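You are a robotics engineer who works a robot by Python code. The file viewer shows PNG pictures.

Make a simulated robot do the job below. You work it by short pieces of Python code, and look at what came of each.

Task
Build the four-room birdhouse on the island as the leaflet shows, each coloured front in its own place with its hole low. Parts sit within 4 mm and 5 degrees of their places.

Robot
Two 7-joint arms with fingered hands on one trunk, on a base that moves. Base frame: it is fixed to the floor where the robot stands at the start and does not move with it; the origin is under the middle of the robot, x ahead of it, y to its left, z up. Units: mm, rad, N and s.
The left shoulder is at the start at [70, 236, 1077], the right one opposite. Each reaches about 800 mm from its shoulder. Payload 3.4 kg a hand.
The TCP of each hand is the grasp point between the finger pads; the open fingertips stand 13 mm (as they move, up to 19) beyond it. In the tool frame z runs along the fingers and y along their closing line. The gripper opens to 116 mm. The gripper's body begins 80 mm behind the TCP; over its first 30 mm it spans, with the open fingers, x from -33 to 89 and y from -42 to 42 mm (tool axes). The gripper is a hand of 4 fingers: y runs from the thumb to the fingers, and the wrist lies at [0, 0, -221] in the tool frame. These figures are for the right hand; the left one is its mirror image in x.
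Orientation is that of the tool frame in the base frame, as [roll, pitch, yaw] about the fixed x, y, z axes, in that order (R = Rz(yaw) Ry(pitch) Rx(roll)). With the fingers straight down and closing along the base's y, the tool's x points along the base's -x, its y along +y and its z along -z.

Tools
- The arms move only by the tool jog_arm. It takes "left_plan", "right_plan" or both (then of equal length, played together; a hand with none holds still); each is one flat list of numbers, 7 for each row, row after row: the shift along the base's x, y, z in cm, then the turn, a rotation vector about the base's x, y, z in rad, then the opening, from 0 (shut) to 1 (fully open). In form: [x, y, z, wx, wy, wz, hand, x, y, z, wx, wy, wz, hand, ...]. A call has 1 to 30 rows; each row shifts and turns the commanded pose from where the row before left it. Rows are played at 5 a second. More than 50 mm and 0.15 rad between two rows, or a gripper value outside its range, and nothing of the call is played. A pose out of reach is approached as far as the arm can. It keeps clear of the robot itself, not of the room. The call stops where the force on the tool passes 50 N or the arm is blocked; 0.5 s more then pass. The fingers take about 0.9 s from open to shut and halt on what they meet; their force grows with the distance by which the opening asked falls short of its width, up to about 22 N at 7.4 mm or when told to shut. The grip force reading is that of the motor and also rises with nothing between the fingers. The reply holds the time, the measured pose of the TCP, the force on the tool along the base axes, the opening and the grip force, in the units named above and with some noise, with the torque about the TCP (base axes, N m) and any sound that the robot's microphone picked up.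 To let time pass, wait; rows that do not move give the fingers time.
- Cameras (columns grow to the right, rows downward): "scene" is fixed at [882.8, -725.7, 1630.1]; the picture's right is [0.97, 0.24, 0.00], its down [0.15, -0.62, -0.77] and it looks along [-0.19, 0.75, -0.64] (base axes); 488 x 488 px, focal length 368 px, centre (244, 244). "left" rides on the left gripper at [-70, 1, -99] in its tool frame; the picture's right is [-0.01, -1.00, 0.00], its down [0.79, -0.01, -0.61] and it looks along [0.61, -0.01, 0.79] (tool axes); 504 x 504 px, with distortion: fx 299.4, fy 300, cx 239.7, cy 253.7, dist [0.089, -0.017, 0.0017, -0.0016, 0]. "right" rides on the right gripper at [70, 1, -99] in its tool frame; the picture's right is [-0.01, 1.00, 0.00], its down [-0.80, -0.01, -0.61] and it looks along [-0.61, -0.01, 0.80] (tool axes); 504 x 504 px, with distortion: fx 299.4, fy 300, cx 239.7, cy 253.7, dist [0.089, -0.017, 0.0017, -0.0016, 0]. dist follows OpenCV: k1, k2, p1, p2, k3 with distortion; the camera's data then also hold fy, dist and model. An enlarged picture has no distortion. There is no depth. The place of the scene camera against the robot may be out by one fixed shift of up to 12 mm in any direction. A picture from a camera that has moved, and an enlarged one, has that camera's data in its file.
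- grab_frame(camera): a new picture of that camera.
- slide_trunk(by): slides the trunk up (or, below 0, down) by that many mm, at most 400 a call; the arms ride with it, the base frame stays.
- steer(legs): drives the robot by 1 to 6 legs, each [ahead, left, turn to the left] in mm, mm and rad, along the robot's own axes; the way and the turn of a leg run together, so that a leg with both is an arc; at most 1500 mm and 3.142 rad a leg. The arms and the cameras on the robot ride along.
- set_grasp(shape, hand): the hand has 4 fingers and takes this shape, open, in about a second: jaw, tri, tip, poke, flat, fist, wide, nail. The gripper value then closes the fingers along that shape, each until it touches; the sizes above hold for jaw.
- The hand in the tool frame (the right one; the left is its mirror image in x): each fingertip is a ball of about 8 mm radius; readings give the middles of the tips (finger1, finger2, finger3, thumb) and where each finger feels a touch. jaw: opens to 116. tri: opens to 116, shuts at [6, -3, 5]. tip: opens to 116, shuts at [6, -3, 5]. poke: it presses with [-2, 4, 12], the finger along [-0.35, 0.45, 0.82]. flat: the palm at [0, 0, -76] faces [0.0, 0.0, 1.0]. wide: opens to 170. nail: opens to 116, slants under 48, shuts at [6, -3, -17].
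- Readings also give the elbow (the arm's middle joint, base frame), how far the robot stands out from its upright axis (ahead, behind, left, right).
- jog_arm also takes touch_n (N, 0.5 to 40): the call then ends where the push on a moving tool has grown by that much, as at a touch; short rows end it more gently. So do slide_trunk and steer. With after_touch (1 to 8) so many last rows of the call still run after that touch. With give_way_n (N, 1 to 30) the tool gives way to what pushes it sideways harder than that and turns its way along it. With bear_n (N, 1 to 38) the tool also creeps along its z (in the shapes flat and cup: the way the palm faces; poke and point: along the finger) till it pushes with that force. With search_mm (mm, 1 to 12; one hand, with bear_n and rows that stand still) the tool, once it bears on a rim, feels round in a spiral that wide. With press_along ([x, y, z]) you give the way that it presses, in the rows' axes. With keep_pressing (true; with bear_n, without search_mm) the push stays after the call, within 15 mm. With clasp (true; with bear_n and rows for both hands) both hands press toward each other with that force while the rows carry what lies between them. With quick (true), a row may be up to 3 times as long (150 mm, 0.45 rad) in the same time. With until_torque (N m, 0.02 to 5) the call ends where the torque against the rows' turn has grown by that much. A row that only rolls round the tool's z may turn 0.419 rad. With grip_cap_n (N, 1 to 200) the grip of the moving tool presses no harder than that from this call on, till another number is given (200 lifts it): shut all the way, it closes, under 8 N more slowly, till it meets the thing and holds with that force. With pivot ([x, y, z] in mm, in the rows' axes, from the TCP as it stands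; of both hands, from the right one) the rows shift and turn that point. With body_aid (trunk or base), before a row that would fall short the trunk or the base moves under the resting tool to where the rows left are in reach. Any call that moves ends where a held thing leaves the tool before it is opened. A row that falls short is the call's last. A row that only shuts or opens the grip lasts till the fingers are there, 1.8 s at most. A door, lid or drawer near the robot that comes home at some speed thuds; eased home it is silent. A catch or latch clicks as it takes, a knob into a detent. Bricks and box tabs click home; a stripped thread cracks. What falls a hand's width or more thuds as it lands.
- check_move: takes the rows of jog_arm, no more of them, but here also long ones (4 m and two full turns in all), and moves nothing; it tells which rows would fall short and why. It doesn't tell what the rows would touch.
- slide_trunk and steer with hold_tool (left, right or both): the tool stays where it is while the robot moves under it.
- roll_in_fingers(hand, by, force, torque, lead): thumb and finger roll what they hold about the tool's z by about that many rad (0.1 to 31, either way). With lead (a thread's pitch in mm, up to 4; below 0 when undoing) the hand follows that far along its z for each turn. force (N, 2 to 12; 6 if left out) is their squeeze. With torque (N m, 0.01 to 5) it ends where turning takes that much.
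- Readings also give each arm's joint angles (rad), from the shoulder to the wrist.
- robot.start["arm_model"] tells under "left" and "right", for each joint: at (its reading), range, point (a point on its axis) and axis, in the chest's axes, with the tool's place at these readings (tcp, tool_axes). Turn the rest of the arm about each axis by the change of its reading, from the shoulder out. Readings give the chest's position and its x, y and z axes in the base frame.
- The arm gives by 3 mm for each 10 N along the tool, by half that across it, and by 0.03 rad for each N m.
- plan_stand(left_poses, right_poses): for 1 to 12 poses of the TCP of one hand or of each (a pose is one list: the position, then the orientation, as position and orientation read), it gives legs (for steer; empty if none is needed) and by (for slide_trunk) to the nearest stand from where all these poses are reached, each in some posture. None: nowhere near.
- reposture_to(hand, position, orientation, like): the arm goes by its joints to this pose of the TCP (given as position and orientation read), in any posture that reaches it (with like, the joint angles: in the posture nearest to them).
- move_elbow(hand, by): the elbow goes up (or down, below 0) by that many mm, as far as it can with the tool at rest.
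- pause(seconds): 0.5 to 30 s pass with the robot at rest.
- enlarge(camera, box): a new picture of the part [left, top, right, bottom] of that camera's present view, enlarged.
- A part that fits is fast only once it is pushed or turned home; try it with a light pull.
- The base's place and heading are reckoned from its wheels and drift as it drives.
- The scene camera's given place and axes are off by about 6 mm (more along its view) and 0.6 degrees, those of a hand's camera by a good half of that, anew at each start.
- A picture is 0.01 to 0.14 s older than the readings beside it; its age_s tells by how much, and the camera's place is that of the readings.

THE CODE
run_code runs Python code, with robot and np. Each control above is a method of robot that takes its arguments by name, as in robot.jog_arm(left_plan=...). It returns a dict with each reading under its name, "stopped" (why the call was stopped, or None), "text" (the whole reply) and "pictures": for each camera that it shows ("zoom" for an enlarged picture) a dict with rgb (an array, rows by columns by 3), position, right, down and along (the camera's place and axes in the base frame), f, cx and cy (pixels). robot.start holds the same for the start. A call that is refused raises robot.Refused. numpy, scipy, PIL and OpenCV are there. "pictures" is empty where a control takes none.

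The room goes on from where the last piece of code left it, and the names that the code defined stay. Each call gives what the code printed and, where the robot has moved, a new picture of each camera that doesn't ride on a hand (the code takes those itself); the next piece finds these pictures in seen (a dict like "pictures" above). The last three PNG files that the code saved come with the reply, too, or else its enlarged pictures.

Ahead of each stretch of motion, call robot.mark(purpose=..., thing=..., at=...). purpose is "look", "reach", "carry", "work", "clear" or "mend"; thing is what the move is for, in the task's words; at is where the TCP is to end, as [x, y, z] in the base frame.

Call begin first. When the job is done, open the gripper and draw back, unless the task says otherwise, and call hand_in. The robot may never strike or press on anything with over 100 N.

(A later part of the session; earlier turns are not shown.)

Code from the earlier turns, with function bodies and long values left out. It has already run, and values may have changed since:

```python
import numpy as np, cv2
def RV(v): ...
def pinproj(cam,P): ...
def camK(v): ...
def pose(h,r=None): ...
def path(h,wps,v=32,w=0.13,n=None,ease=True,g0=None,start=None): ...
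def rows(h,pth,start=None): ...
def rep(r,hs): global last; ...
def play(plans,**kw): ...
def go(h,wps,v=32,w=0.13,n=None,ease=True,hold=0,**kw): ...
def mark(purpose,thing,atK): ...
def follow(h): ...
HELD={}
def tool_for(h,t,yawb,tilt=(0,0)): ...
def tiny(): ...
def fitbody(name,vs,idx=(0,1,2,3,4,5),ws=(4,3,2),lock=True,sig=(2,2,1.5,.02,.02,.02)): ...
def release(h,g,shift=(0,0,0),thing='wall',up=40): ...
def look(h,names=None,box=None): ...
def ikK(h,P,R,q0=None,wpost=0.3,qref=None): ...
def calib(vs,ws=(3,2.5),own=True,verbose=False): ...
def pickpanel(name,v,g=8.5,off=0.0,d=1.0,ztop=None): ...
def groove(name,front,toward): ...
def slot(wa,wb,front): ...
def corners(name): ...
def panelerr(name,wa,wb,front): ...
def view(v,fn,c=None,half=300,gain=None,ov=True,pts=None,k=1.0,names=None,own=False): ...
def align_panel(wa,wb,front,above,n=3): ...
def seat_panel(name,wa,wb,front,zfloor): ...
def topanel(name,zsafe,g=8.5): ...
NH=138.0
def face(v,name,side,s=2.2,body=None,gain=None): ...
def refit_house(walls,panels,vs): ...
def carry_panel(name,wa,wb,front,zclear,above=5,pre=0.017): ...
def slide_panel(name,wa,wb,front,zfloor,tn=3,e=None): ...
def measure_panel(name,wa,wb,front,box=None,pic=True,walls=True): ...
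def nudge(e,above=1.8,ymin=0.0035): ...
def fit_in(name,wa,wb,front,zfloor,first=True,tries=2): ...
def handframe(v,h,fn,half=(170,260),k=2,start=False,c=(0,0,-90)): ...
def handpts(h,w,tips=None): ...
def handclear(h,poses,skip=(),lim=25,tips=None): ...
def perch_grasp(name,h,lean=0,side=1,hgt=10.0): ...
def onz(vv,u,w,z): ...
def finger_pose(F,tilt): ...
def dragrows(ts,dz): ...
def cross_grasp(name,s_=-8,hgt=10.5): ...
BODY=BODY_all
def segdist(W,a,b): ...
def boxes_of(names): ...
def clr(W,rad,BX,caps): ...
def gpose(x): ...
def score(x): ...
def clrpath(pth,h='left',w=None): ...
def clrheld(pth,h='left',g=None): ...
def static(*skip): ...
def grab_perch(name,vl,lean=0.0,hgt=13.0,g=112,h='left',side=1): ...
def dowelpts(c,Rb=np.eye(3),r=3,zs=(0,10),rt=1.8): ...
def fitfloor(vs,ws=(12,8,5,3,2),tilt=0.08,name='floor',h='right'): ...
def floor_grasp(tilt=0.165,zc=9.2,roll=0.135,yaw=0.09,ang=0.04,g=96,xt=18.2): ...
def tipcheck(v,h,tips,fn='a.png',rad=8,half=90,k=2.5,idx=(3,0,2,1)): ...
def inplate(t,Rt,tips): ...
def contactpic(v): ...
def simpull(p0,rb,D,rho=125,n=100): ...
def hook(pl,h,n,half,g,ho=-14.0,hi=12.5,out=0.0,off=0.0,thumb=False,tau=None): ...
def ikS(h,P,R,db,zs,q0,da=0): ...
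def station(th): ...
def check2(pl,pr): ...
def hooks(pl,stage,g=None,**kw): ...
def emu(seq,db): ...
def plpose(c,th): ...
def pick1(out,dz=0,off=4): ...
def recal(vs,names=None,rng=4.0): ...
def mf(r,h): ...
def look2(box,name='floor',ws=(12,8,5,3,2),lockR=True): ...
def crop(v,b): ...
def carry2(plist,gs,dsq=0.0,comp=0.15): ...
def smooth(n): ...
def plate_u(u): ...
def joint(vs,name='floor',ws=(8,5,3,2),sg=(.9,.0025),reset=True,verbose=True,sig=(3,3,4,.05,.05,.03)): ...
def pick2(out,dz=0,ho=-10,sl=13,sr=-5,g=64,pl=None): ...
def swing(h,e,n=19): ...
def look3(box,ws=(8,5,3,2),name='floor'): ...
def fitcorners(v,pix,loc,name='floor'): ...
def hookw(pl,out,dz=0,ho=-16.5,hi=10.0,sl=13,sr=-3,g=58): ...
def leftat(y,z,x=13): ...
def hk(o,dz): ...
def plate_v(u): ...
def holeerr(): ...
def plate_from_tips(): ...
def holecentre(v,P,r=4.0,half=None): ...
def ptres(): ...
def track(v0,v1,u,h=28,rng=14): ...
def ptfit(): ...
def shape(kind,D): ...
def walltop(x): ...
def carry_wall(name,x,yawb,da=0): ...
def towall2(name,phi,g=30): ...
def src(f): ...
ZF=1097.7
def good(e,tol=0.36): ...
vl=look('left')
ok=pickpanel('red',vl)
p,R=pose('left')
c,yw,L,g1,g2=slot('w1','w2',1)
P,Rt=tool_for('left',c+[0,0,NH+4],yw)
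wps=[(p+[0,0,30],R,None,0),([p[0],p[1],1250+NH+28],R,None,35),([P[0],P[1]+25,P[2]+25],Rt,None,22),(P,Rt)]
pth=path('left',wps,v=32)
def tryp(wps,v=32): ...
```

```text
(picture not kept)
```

```python
def carry_front(name,wa,wb,above=4,pre=0.022):
    n_,Rr,tr=HELD['left'];HELD['left']=(n_,pose('left')[1].T@RV([0,pre,0])@pose('left')[1]@Rr,tr)
    c,yw,L,g1,g2=slot(wa,wb,1);P,Rt=tool_for('left',c+[0,0,NH+above],yw);p,R=pose('left')
    wps=[(p+[0,0,30],R,None,0),([p[0],p[1],1240],R,None,40),([150,170,1405],Rt,None,50),([P[0],P[1]+25,P[2]+18],Rt,None,16),(P,Rt)]
    pth=path('left',wps,v=32);t=robot.check_move(left_plan=rows('left',pth))['text'];print(len(pth),t.split('\n')[0][:200])
    assert t.startswith('every')
    mark('carry',name+' front',P-[0,0,NH+above+2])
    r=go('left',wps,v=32,hold=1);follow('left');return r
r=carry_front('red','w1','w2')
vl,vr,s,e=measure_panel('red','w1','w2',1,walls=True)
print(np.array(BODY['red']['p'])*[1,1,1,1e3,1e3,1e3]);view(vr,'b.png',k=.7);view(s,'c.png',k=.7)
```

```text
28 every row is in reach
t 512.7 stopped: None
 left K=[ 152.7 -255.3 1379.3] phi=1.5808 tilt=[ -1.8 -23.6] F=[-0.1  0.3 -0.6] T=[ 0.01  0.   -0.03] w=2.9 g=22.3 q=[ 2.   -0.08 -1.55  1.13  1.95 -1.72  1.25]
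   ["left joints allow a turn about the tool's z of: [4.189, -1.92]", 'left_touch=[[-19.6, 3.1, 3.2], [18.9, 2.9, 4.1], [18.9, -3.2, 3.6], [-18.4, -2.1, 2.9]]']
   w1 [   86.18  -338.01  1237.75     1.9      0.29 -3129.4 ]
   w2 [  84.77 -175.3  1238.03    1.88    0.24    7.59]
red pose [ 151.44 -254.94 1380.64   -4.46   -6.49 1590.55] change [-1.2   0.38  0.84 -3.6  -5.77  6.33] +- [0.04 0.2  0.14 2.38 0.67 0.6 ]
  corner minus groove: -b end [-0.26  0.84  5.26]  +b end [-1.99  0.02  4.28]  span 156.4
[ 151.44 -254.94 1380.64   -4.46   -6.49 1590.55]
at 513 s; pictures: scene, a.png, b.png, c.png
```

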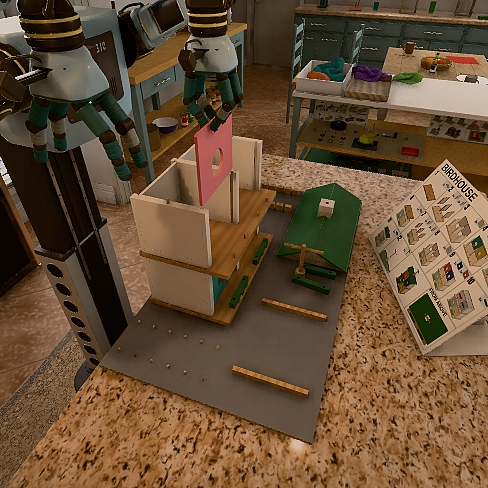

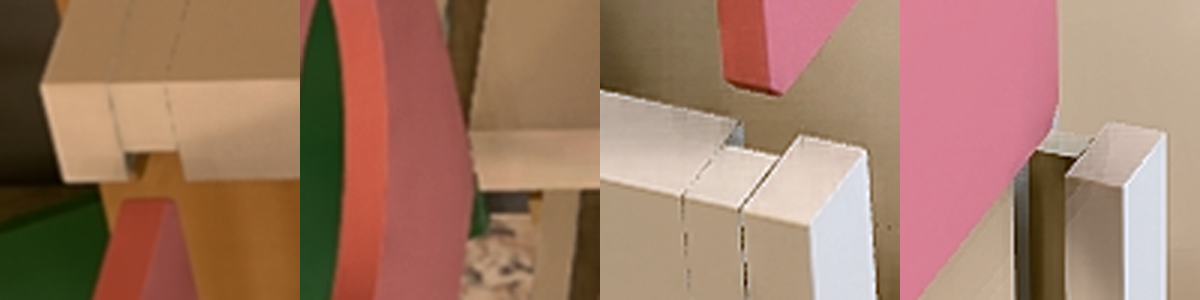

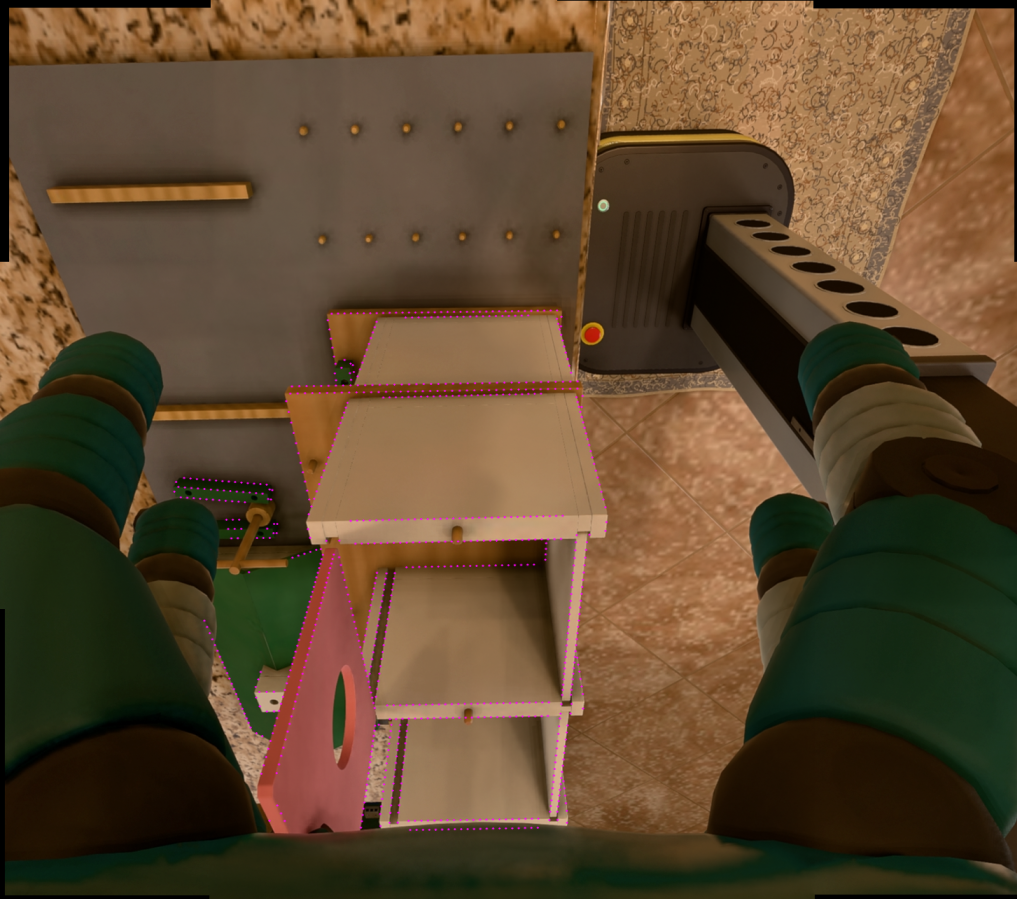

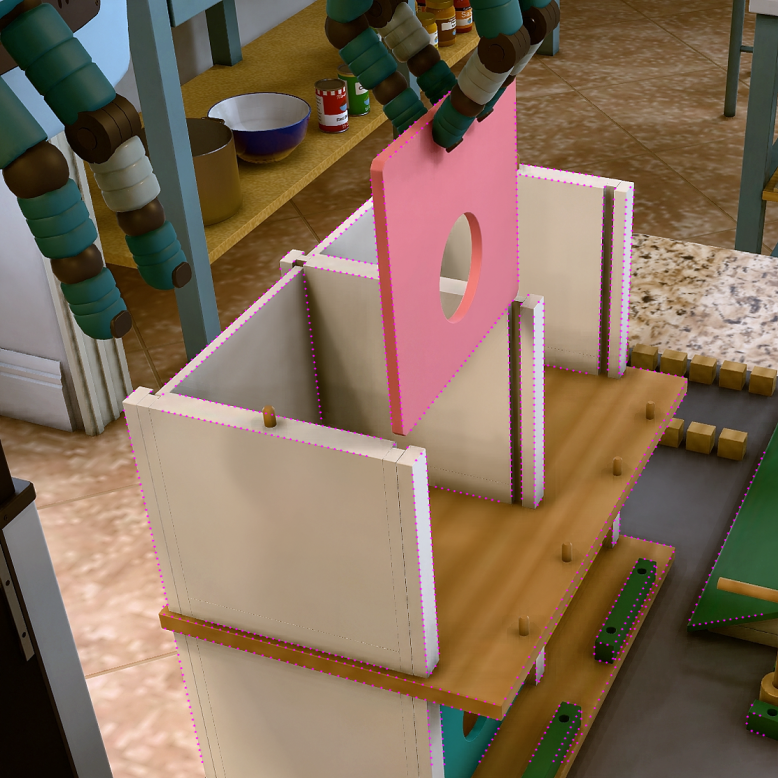

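```python
cam=camK(s);b=BODY['red']['p']
best=min(((np.linalg.norm(pinproj(cam,np.array([[b[0]+3,b[1]+db,b[2]-dz]]))[0][0]-np.array([461/.7,267/.7])),db,dz) for db in np.arange(-10,10,.5) for dz in np.arange(40,110,.5)))
print('hole centre: offset, depth below top',best)
mark('work','red front',[153.4,-255.8,ZF+NH])
align_panel('w1','w2',1,2.0)
vl,vr,s,e=measure_panel('red','w1','w2',1,walls=False)
if good(e,0.33): h=slide_panel('red','w1','w2',1,ZF)
```

```text
hole centre: offset, depth below top (np.float64(0.28015638611458854), np.float64(0.0), np.float64(84.5))
t 513.6 stopped: None
 left K=[ 155.1 -257.8 1376.4] phi=1.5728 tilt=[  0.  -20.6] F=[-0.5 -0.1 -1.1] T=[ 0.01 -0.01  0.01] w=3.0 g=22.2 q=[ 2.   -0.09 -1.56  1.12  1.95 -1.72  1.24]
   ["left joints allow a turn about the tool's z of: [4.189, -1.92]", 'left_touch=[[-19.3, 2.3, 4.4], [19.5, 2.7, 4.5], [18.6, -3.3, 4.1], [-18.8, -2.6, 4.6]]']
red pose [ 153.73 -255.96 1378.2    -0.62   -4.28 1579.29] change [-0.18  1.43  0.46  1.91 -0.83 -3.25] +- [0.04 0.21 0.14 2.39 0.69 0.62]
  corner minus groove: -b end [0.84 0.33 2.51]  +b end [ 0.87 -0.46  2.14]  span 156.4
at 514 s; pictures: scene, a.png
```

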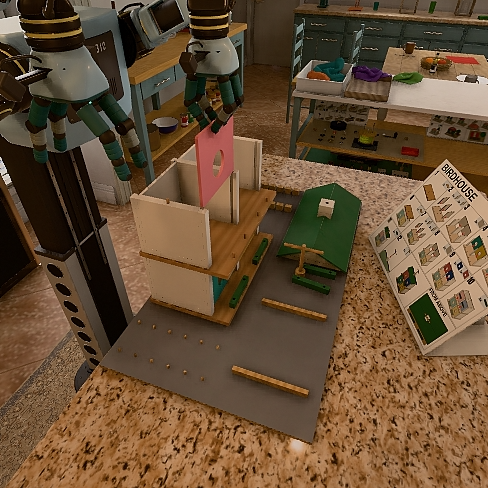

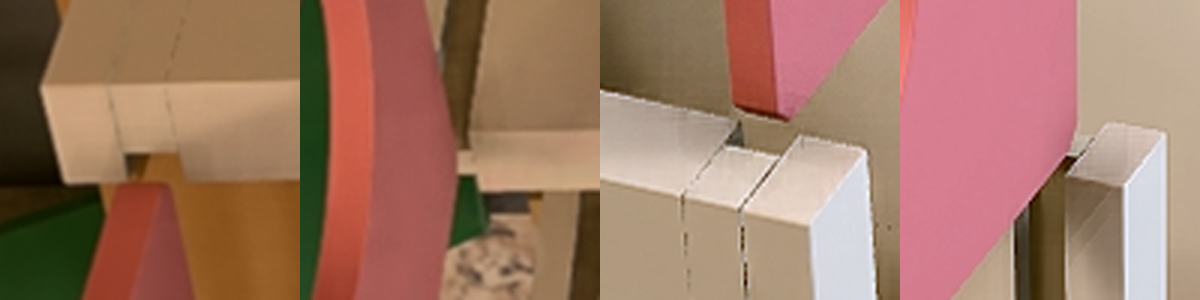

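```python
nudge(e,above=1.3)
vl,vr,s,e=measure_panel('red','w1','w2',1,walls=False)
if good(e,0.33): h=slide_panel('red','w1','w2',1,ZF)
```

```text
nudge [-0.86  0.06 -1.03] 0.1
t 514.1 stopped: None
 left K=[ 153.1 -258.8 1376.1] phi=1.5728 tilt=[  0.  -20.6] F=[-1.1 -0.3 -0.4] T=[ 0.01  0.05 -0.01] w=3.0 g=22.2 q=[ 2.   -0.09 -1.56  1.12  1.95 -1.72  1.24]
   ["left joints allow a turn about the tool's z of: [4.189, -1.92]", 'left_touch=[[-19.4, 2.7, 3.7], [18.9, 3.2, 3.7], [19.2, -3.3, 3.1], [-19.4, -3.2, 3.5]]']
red pose [ 152.92 -256.38 1377.48   -1.42   -4.4  1578.33] change [ 0.05 -0.48  0.3  -0.8  -0.12 -0.96] +- [0.04 0.2  0.14 2.37 0.68 0.6 ]
  corner minus groove: -b end [-0.02 -0.2   1.85]  +b end [ 0.15 -0.99  1.36]  span 156.4
at 514 s; pictures: scene, a.png
```

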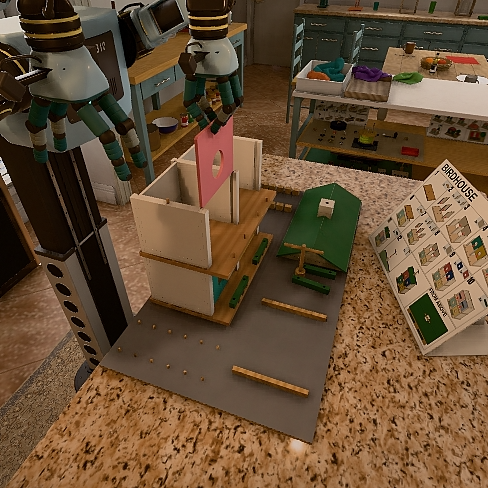

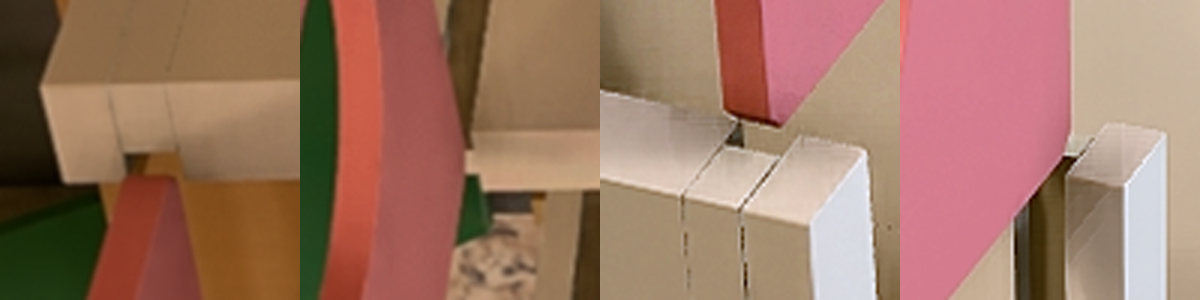

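```python
h=slide_panel('red','w1','w2',1,ZF,e=e)
vl,vr,s,e=measure_panel('red','w1','w2',1,walls=False)
view(s,'b.png',k=.7)
```

```text
t 515.5 stopped: stopped in row 4 (left hand): the force on the tool changed by as much as was asked; the commanded pose now lies on the row's line, as far along as the tool got
 left K=[ 154.1 -256.7 1373.9] phi=1.5718 tilt=[  1.  -16.6] F=[ 0.7 -0.1  0.2] T=[-0.05 -0.01 -0.01] w=3.3 g=21.6 q=[ 1.99 -0.09 -1.56  1.13  1.94 -1.72  1.24]
   ["left joints allow a turn about the tool's z of: [4.189, -1.92]", 'left_touch=[[-18.8, 3.4, 4.0], [18.9, 3.4, 4.3], [19.1, -2.4, 3.9], [-19.5, -3.1, 4.3]]']
  height over seat 139.58
red pose [ 152.86 -255.05 1375.22   -8.87   -2.51 1575.41] change [-1.06 -0.78 -0.06 -8.45 -2.12 -1.93] +- [0.04 0.19 0.14 2.29 0.64 0.57]
  corner minus groove: -b end [-0.57  0.1   0.18]  +b end [ 0.06 -0.69 -1.47]  span 156.4
at 515 s; pictures: scene, a.png, b.png
```

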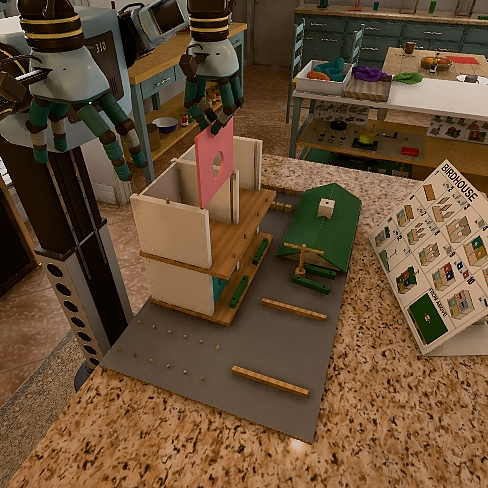

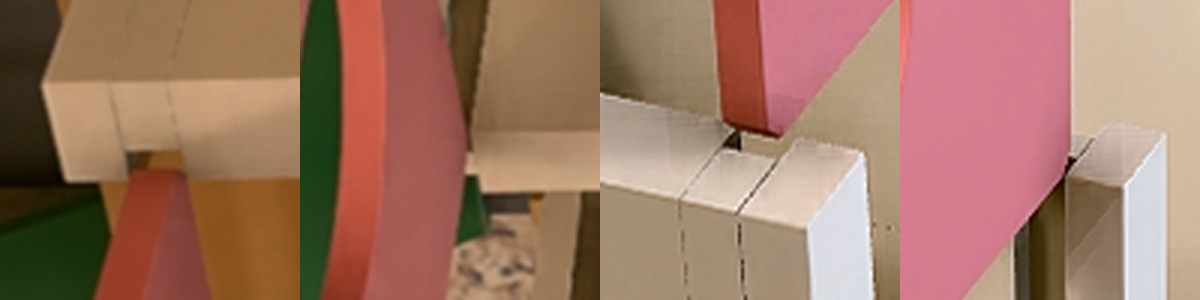

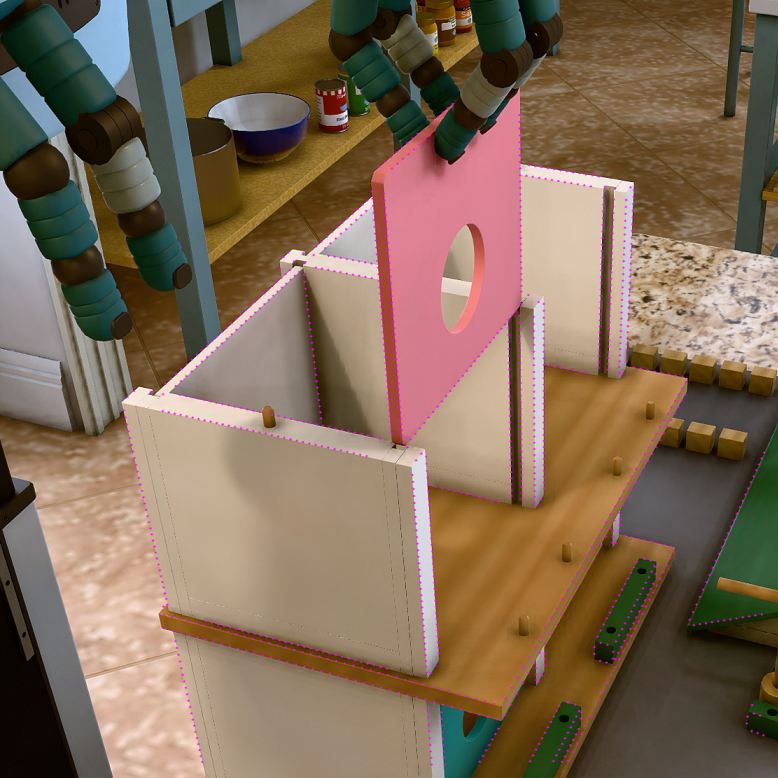

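```python
mark('mend','red front',[153.4,-255.8,ZF+NH])
p,R=pose('left')
r=play({'left':[(p+[0.4,0.2,0.4],RV([0,0,0.005])@R,0)]*2});follow('left')
vl,vr,s,e=measure_panel('red','w1','w2',1,walls=True)
```

```text
t 516.1 stopped: None
 left K=[ 154.4 -256.3 1373.8] phi=1.5718 tilt=[  2.  -16.6] F=[-0.7 -0.1  0.4] T=[-0.06 -0.01  0.02] w=3.3 g=22.3 q=[ 1.99 -0.09 -1.56  1.13  1.94 -1.72  1.24]
   ["left joints allow a turn about the tool's z of: [4.189, -1.92]", 'left_touch=[[-18.1, 2.7, 3.7], [19.4, 3.2, 4.4], [18.1, -3.4, 4.4], [-18.8, -2.4, 3.6]]']
   w1 [   86.04  -337.88  1237.61     1.49     0.55 -3130.14]
   w2 [  84.71 -175.25 1237.98    1.42   -0.09    8.11]
red pose [ 153.12 -254.66 1375.16   -8.77   -0.53 1574.92] change [ 0.   -0.03  0.03 -0.89  1.98 -0.49] +- [0.04 0.19 0.14 2.31 0.65 0.57]
  corner minus groove: -b end [-0.49  0.43  0.26]  +b end [ 0.14 -0.37 -1.5 ]  span 156.41
at 516 s; pictures: scene, a.png
```

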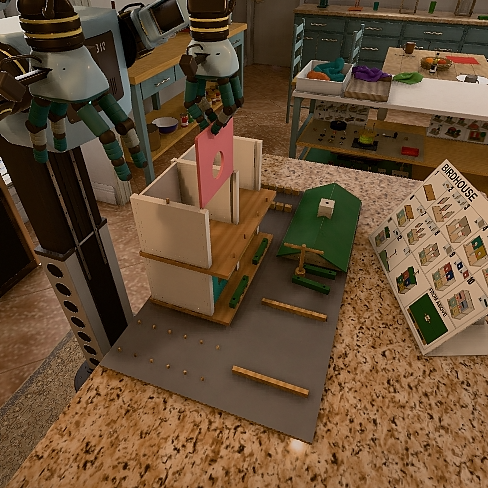

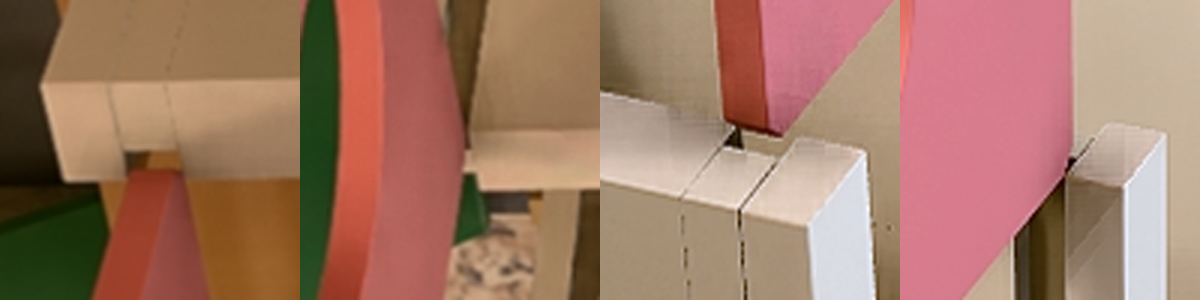

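```python
p,R=pose('left')
r=play({'left':[(p+[0.2,0,0.8],RV([0,0,0.003])@R,0)]*2});follow('left')
vl,vr,s,e=measure_panel('red','w1','w2',1,walls=False)
if good(e,0.36): 
    mark('work','red front',[153.4,-255.8,ZF+NH]);h=slide_panel('red','w1','w2',1,ZF)
```

```text
t 516.7 stopped: None
 left K=[ 154.5 -256.3 1374.2] phi=1.5718 tilt=[  2.  -16.6] F=[-0.5 -0.3 -0.4] T=[-0.06  0.   -0.02] w=3.3 g=22.1 q=[ 1.99 -0.09 -1.56  1.12  1.94 -1.72  1.24]
   ["left joints allow a turn about the tool's z of: [4.189, -1.92]", 'left_touch=[[-19.2, 3.0, 4.1], [19.6, 3.2, 3.6], [18.8, -3.2, 4.4], [-18.6, -2.6, 4.6]]']
red pose [ 153.35 -254.96 1375.57   -3.74    0.75 1574.91] change [ 0.13 -0.21  0.02  5.02  1.28 -0.01] +- [0.04 0.19 0.14 2.3  0.65 0.57]
  corner minus groove: -b end [-0.43  0.82  0.28]  +b end [ 0.2   0.03 -0.7 ]  span 156.41
at 517 s; pictures: scene, a.png
```

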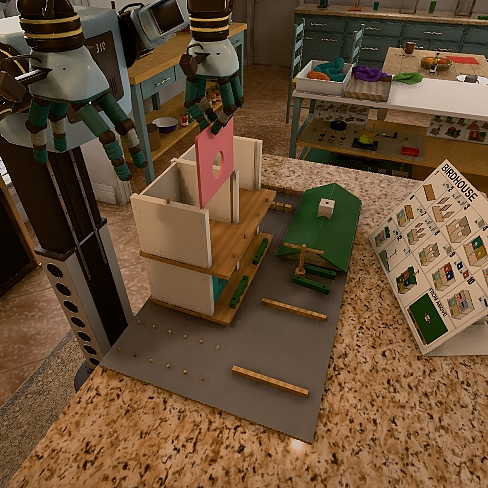

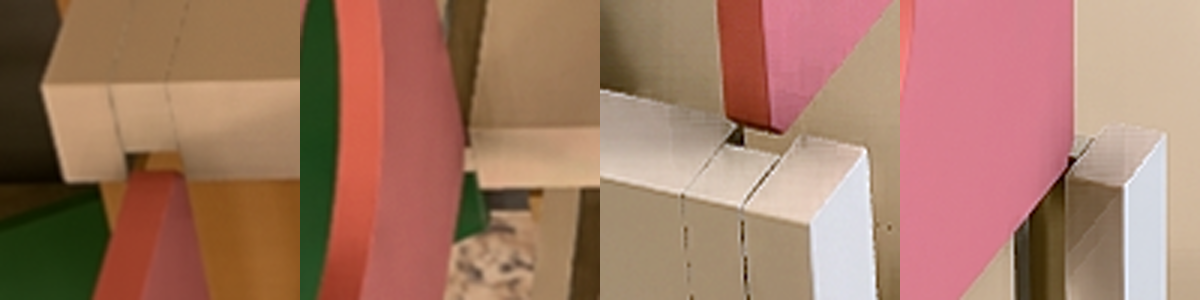

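```python
p,R=pose('left')
r=play({'left':[(p+[0.35,-0.2,0.3],RV([0,0,0.0035])@R,0)]*2});follow('left')
vl,vr,s,e=measure_panel('red','w1','w2',1,walls=False)
if abs(e[0][0])<0.36 and (e[1][2]<-0.3 or abs(e[1][0])<0.36) and e[0][1]>-0.05:
    mark('work','red front',[153.4,-255.8,ZF+NH]);h=slide_panel('red','w1','w2',1,ZF)
```

```text
t 517.2 stopped: None
 left K=[ 154.6 -255.7 1375.8] phi=1.5818 tilt=[  6.2 -15.5] F=[ 0.4  0.4 -0.5] T=[-0.03  0.02  0.  ] w=3.3 g=22.5 q=[ 1.99 -0.09 -1.56  1.12  1.94 -1.73  1.24]
   ["left joints allow a turn about the tool's z of: [4.189, -1.92]", 'left_touch=[[-18.8, 2.8, 4.3], [18.5, 2.9, 4.1], [19.1, -3.5, 3.8], [-18.5, -2.7, 4.0]]']
red pose [ 153.23 -254.74 1375.95    0.41   -1.8  1583.34] change [-0.25 -0.38 -1.23  0.17 -3.56 -1.57] +- [0.05 0.2  0.14 2.37 0.71 0.62]
  corner minus groove: -b end [0.45 1.62 0.34]  +b end [-0.23  0.82  0.  ]  span 156.41
at 517 s; pictures: scene, a.png
```

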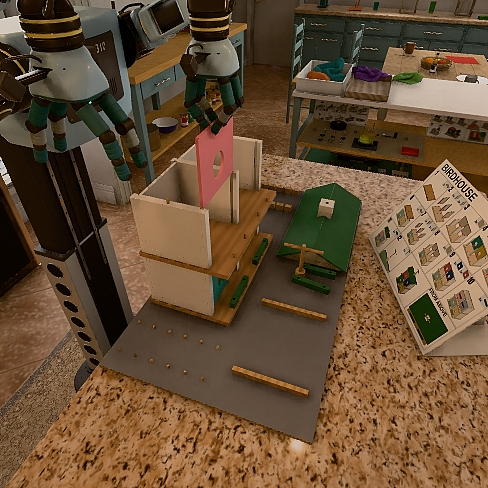

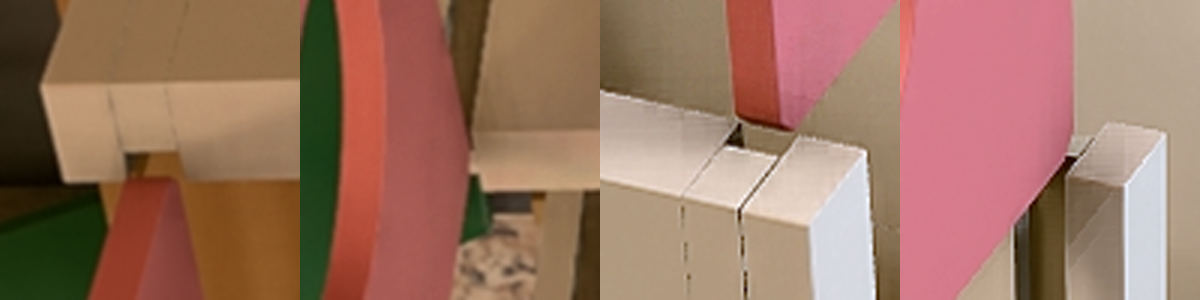

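```python
p,R=pose('left')
r=play({'left':[(p+[-0.15,-1.2,0.2],RV([0,0,-0.003])@R,0)]*2});follow('left')
vl,vr,s,e=measure_panel('red','w1','w2',1,walls=False)
if good(e,0.40):
    mark('work','red front',[153.4,-255.8,ZF+NH]);h=slide_panel('red','w1','w2',1,ZF)
```

```text
t 517.7 stopped: None
 left K=[ 154.4 -258.  1376.5] phi=1.5818 tilt=[  6.2 -15.5] F=[ 1.4  0.2 -0.4] T=[-0.02  0.02  0.  ] w=3.3 g=22.3 q=[ 1.99 -0.1  -1.56  1.11  1.94 -1.73  1.24]
   ["left joints allow a turn about the tool's z of: [4.189, -1.92]", 'left_touch=[[-19.2, 2.2, 3.7], [19.2, 3.0, 3.2], [19.4, -3.3, 3.9], [-18.5, -2.9, 3.6]]']
red pose [ 153.65 -255.71 1376.3     0.54   -1.45 1584.19] change [ 0.6   1.26 -0.35  0.14  0.35  0.84] +- [0.04 0.2  0.15 2.37 0.67 0.59]
  corner minus groove: -b end [0.89 0.67 0.68]  +b end [ 0.08 -0.13  0.37]  span 156.41
at 518 s; pictures: scene, a.png
```

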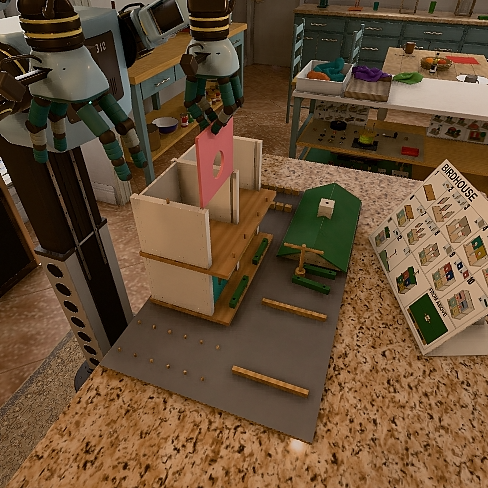

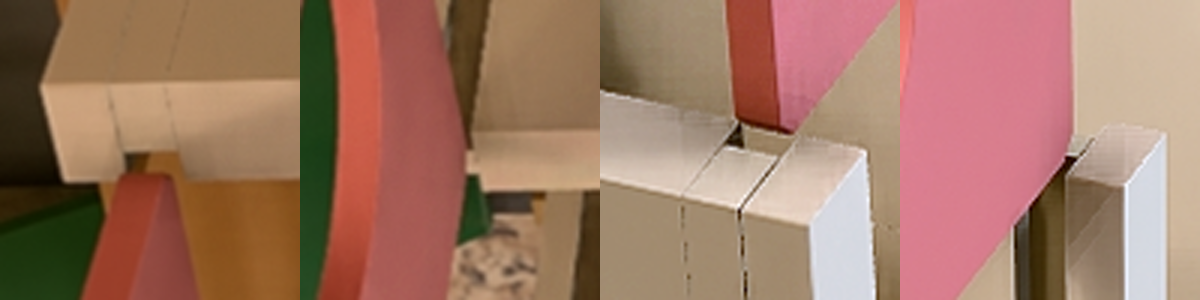

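```python
p,R=pose('left')
r=play({'left':[(p+[-0.3,-0.1,-0.4],R,0),(p+[-0.55,-0.1,-0.8],RV([0,0,-0.002])@R,0),(p+[-0.7,-0.1,-1.3],RV([0,0,-0.002])@R,0)]},touch_n=3);follow('left')
vl,vr,s,e=measure_panel('red','w1','w2',1,walls=False)
if (e[0][2]<-0.35 and e[1][2]<-0.35):
    mark('work','red front',[153.4,-255.8,ZF+NH]);h=slide_panel('red','w1','w2',1,ZF)
```

```text
t 518.6 stopped: None
 left K=[ 152.8 -257.1 1374.1] phi=1.5718 tilt=[  4.  -17.6] F=[-0.5 -0.6 -0.8] T=[-0.02 -0.02  0.02] w=3.3 g=22.1 q=[ 1.99 -0.1  -1.55  1.11  1.94 -1.73  1.24]
   ["left joints allow a turn about the tool's z of: [4.189, -1.92]", 'left_touch=[[-18.7, 2.9, 4.3], [18.9, 3.7, 3.7], [19.4, -3.1, 4.3], [-18.8, -2.9, 3.8]]']
red pose [ 152.95 -256.29 1375.11    1.4    -2.99 1576.37] change [ 0.87 -1.42  1.21  2.87  0.47  2.19] +- [0.04 0.2  0.14 2.37 0.68 0.6 ]
  corner minus groove: -b end [-0.21  0.21 -0.58]  +b end [ 0.19 -0.59 -0.76]  span 156.41
t 525.5 stopped: stopped in row 30 (left hand): the force on the tool changed by as much as was asked; the commanded pose now lies on the row's line, as far along as the tool got
 left K=[ 153.3 -256.6 1235.2] phi=1.5718 tilt=[  4.  -17.6] F=[-0.3 -0.  -0.3] T=[-0.04  0.03  0.04] w=2.9 g=21.7 q=[ 1.76 -0.05 -1.7   1.31  1.78 -1.48  1.33]
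   ["left joints allow a turn about the tool's z of: [4.189, -1.745]", 'left_touch=[[-18.5, 3.7, 3.9], [18.4, 2.7, 4.2], [19.2, -2.9, 3.5], [-18.3, -3.4, 4.6]]']
  height over seat 0.51
at 526 s; pictures: scene, a.png
```

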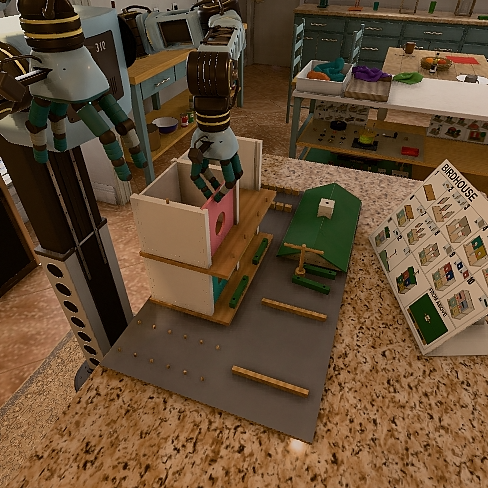

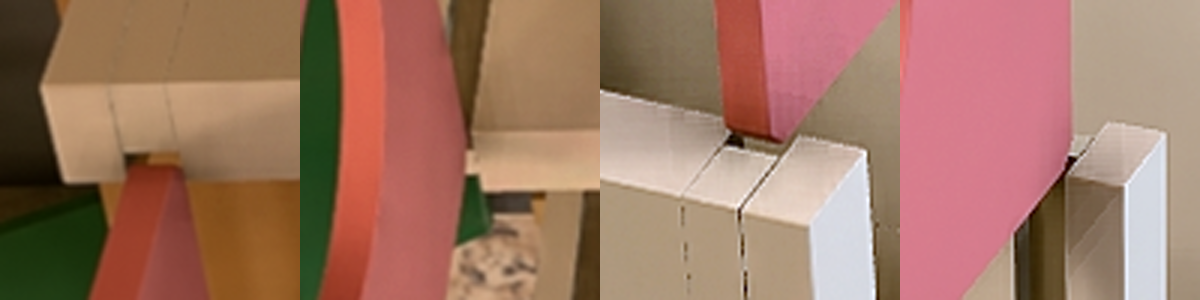

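```python
vl,vr,s,e=measure_panel('red','w1','w2',1,walls=False)
assert abs(BODY['red']['p'][2]-(ZF+NH))<1.5
seat_panel('red','w1','w2',1,ZF)
release('left',20,thing='red front')
assert not last.get('left_touch')
pth=topanel('blue',1285);t=robot.check_move(left_plan=rows('left',pth))['text'];print(len(pth),t);assert t.startswith('every')
r=play({'left':pth})
vl=look('left');fitbody('blue',[vl],idx=(0,1,5),lock=False)
view(vl,'b.png',k=.6)
```

```text
red pose [ 153.07 -255.74 1236.25    8.57   -4.82 1572.45] change [-0.33 -0.    0.04  7.17 -1.83 -3.92] +- [0.04 2.   0.24 4.99 1.53 0.91]
  corner minus groove: -b end [  -0.14    1.74 -139.99]  +b end [   0.87    0.95 -139.05]  span 156.41
t 526.9 stopped: None
 left K=[ 153.1 -257.1 1235.1] phi=1.5788 tilt=[  6.1 -14.5] F=[ 0.3 -0.6  1.1] T=[-0.01 -0.    0.01] w=20.1 g=0.0 q=[ 1.76 -0.05 -1.71  1.3   1.78 -1.48  1.34]
   ["left joints allow a turn about the tool's z of: [4.189, -1.745]", 'left_mean force=[-0.15, 0.25, 0.56]']
21 every row is in reach
left fingertips at the last pose, as now bent (base frame): [[637.0, 346.0, 1082.0], [640.0, 384.0, 1081.0], [604.0, 387.0, 1081.0], [601.0, 349.0, 1082.0]]
t 532.3 stopped: None
 left K=[  54.2  219.2 1084.7] phi=1.5768 tilt=[-7.   3.6] F=[-0.   0.1  0.7] T=[0.02 0.02 0.01] w=9.3 g=0.0 q=[ 1.46  1.59 -1.87  2.1   1.36 -1.22  0.56]
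   ["left joints allow a turn about the tool's z of: [3.491, -2.443]"]
  left n 106 med 0.23 in1px 0.99
  visual pose [  54.06  220.16 1084.14] vs reading [-0.17  0.98 -0.56] [1.77 1.06 1.81]
  left n 108 med 0.21 in1px 0.99
blue [  53.29  220.29 1064.07    0.     -0.54 1580.57] +- [0.04 2.   0.66]
at 532 s; pictures: scene, a.png, b.png
```

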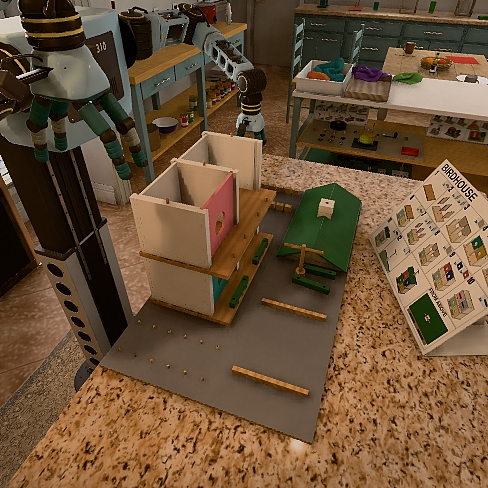

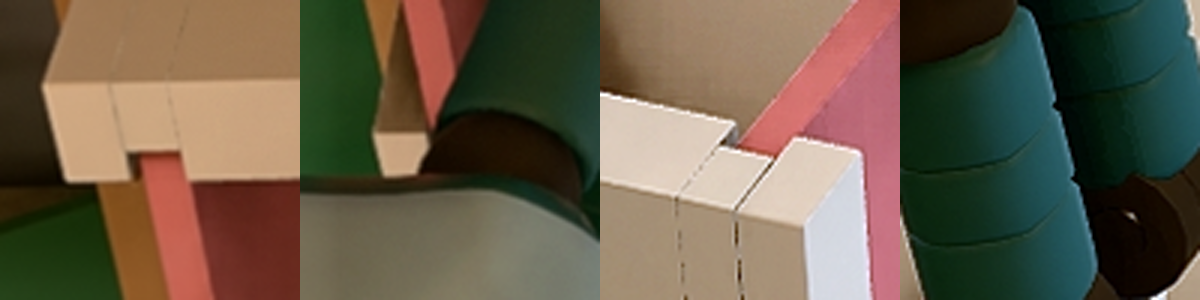

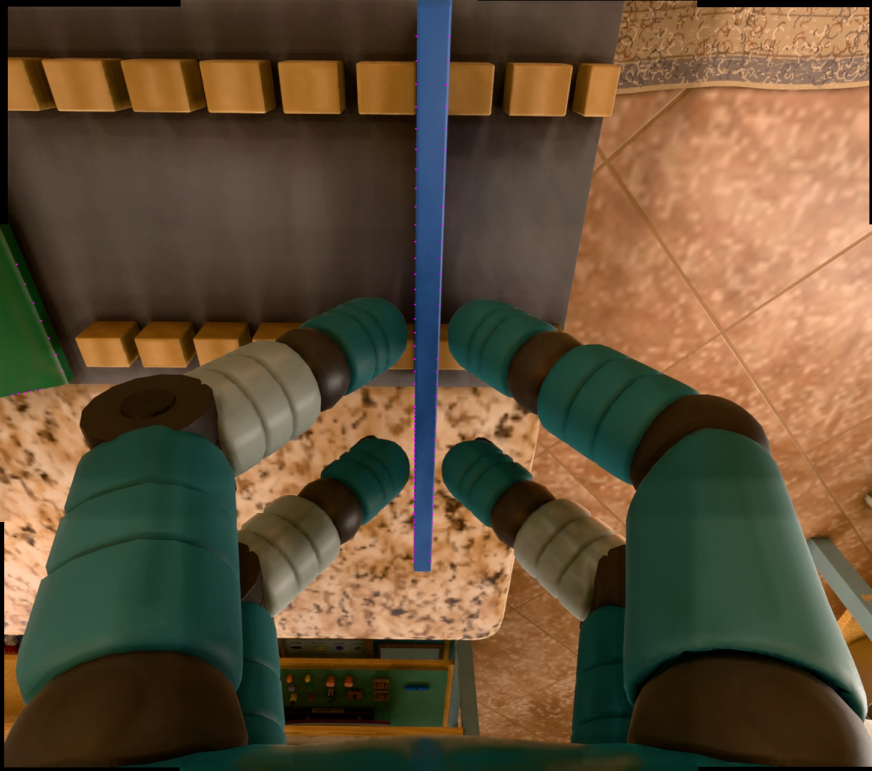

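```python
ok=pickpanel('blue',vl)
assert ok and len(last.get('left_touch'))>=3
r=carry_front('blue','w2','w3',above=4,pre=0.019)
vl,vr,s,e=measure_panel('blue','w2','w3',1,walls=True)
print(np.array(BODY['blue']['p'])*[1,1,1,1e3,1e3,1e3]);view(vr,'b.png',k=.7);view(s,'c.png',k=.7)
```

```text
correction [-0.77  0.13]
t 533.9 stopped: None
 left K=[  54.9  220.4 1065.1] phi=1.5878 tilt=[-1.9 -4.6] F=[ 0.2 -0.2  0.2] T=[ 0.01 -0.01  0.  ] w=9.3 g=0.1 q=[ 1.42  1.56 -1.89  2.08  1.32 -1.16  0.58]
   ["left joints allow a turn about the tool's z of: [3.491, -2.269]"]
t 535.1 stopped: None
 left K=[  54.3  220.4 1063.8] phi=1.5858 tilt=[-1.9 -4.6] F=[-0.2  0.1  0.1] T=[ 0.03  0.   -0.08] w=4.1 g=22.3 q=[ 1.42  1.56 -1.9   2.08  1.32 -1.15  0.58]
   ["left joints allow a turn about the tool's z of: [3.491, -2.269]", 'left_mean force=[0.19, 0.19, 0.41]', 'left_touch=[[-19.6, 3.1, 4.2], [18.9, 2.8, 4.4], [19.1, -3.3, 2.4], [-18.7, -3.3, 4.0]]']
  tips [[-18.7, 8.0, 3.0], [18.7, 8.6, 3.5], [18.5, -8.0, 2.5], [-18.5, -8.2, 2.7]]
22 every row is in reach
t 540.8 stopped: None
 left K=[ 151.8  -94.2 1380.7] phi=1.5678 tilt=[  0.9 -18.6] F=[ 0.4  0.2 -0.2] T=[0.02 0.   0.02] w=4.1 g=21.8 q=[ 2.01  0.47 -1.56  1.63  1.96 -1.75  1.18]
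   ["left joints allow a turn about the tool's z of: [4.189, -1.92]", 'left_touch=[[-18.5, 2.9, 2.8], [18.8, 2.9, 3.9], [18.6, -2.5, 3.6], [-17.7, -3.0, 3.9]]']
   w2 [  84.73 -175.27 1237.88    2.49    0.64    6.31]
   w3 [  84.73  -12.17 1238.04    3.37    0.94    7.13]
blue pose [ 151.43  -92.6  1381.12   -1.71    3.19 1581.01] change [-0.37  1.56 -0.08 -5.   -1.26 18.4 ] +- [0.04 0.35 0.23 3.72 0.85 0.69]
  corner minus groove: -b end [-0.93  1.2   5.41]  +b end [-2.56 -0.35  5.02]  span 157.16
[ 151.43  -92.6  1381.12   -1.71    3.19 1581.01]
at 541 s; pictures: scene, a.png, b.png, c.png
```

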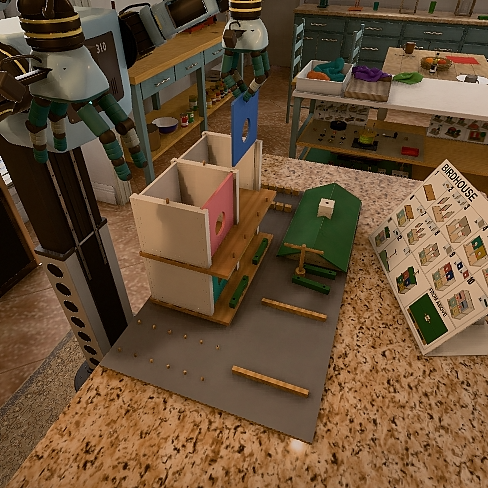

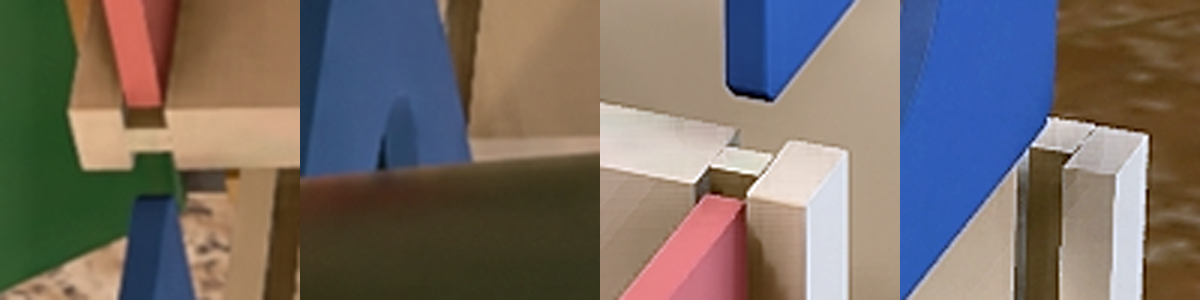

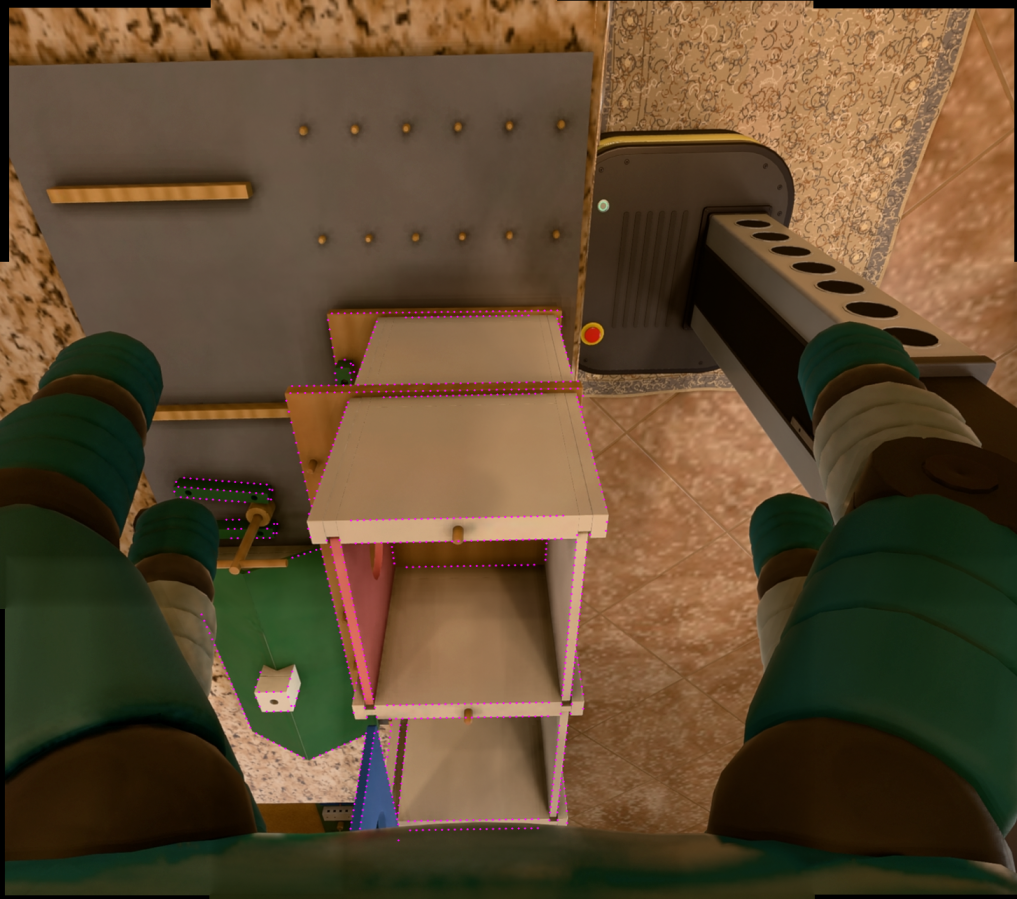

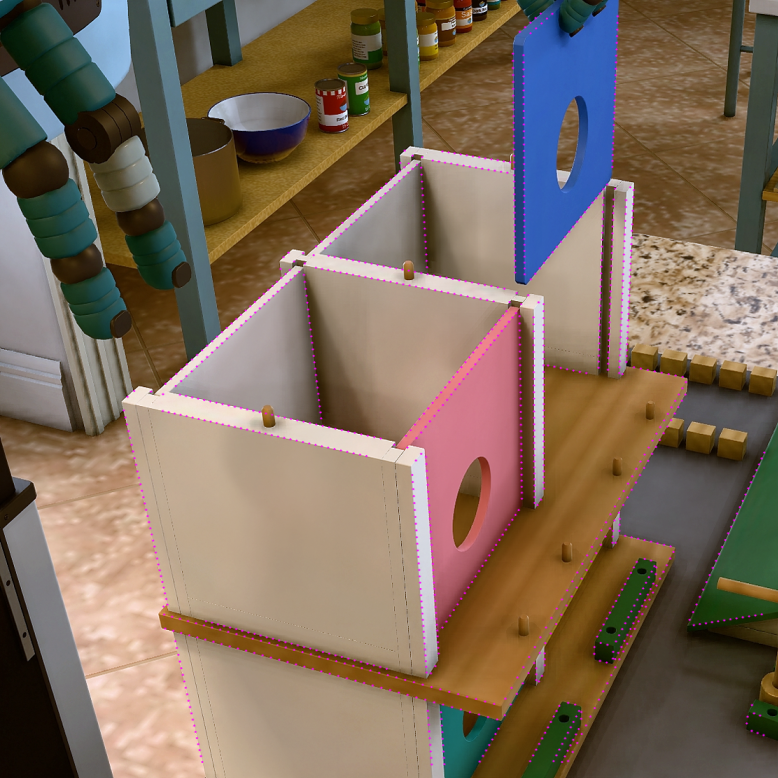

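```python
cam=camK(s);b=BODY['blue']['p']
best=min(((np.linalg.norm(pinproj(cam,np.array([[b[0]+3,b[1]+db,b[2]-dz]]))[0][0]-np.array([571/.7,143/.7])),db,dz) for db in np.arange(-10,10,.5) for dz in np.arange(40,110,.5)))
print('hole centre: offset, depth below top',best)
mark('work','blue front',[152.8,-93.3,ZF+NH])
align_panel('w2','w3',1,1.8)
vl,vr,s,e=measure_panel('blue','w2','w3',1,walls=False)
view(vl,'b.png',k=1)
```

```text
hole centre: offset, depth below top (np.float64(0.2988554133469196), np.float64(-4.0), np.float64(82.5))
t 541.9 stopped: None
 left K=[ 153.2  -95.3 1376.1] phi=1.5618 tilt=[  6.8 -20.7] F=[ 0.1  0.3 -0.1] T=[ 0.01 -0.02 -0.02] w=4.6 g=22.2 q=[ 2.    0.47 -1.56  1.63  1.95 -1.74  1.18]
   ["left joints allow a turn about the tool's z of: [4.189, -1.92]", 'left_touch=[[-19.1, 2.1, 3.4], [19.2, 2.7, 3.9], [19.0, -2.2, 2.6], [-18.1, -2.2, 2.7]]']
blue pose [ 153.06  -92.91 1377.64    1.09   -0.28 1575.44] change [ 0.2   0.86  1.11 -3.2  -1.42  0.43] +- [0.04 0.35 0.22 3.74 0.84 0.7 ]
  corner minus groove: -b end [0.75 1.28 1.71]  +b end [-0.01 -0.27  1.75]  span 157.16
at 542 s; pictures: scene, a.png, b.png
```

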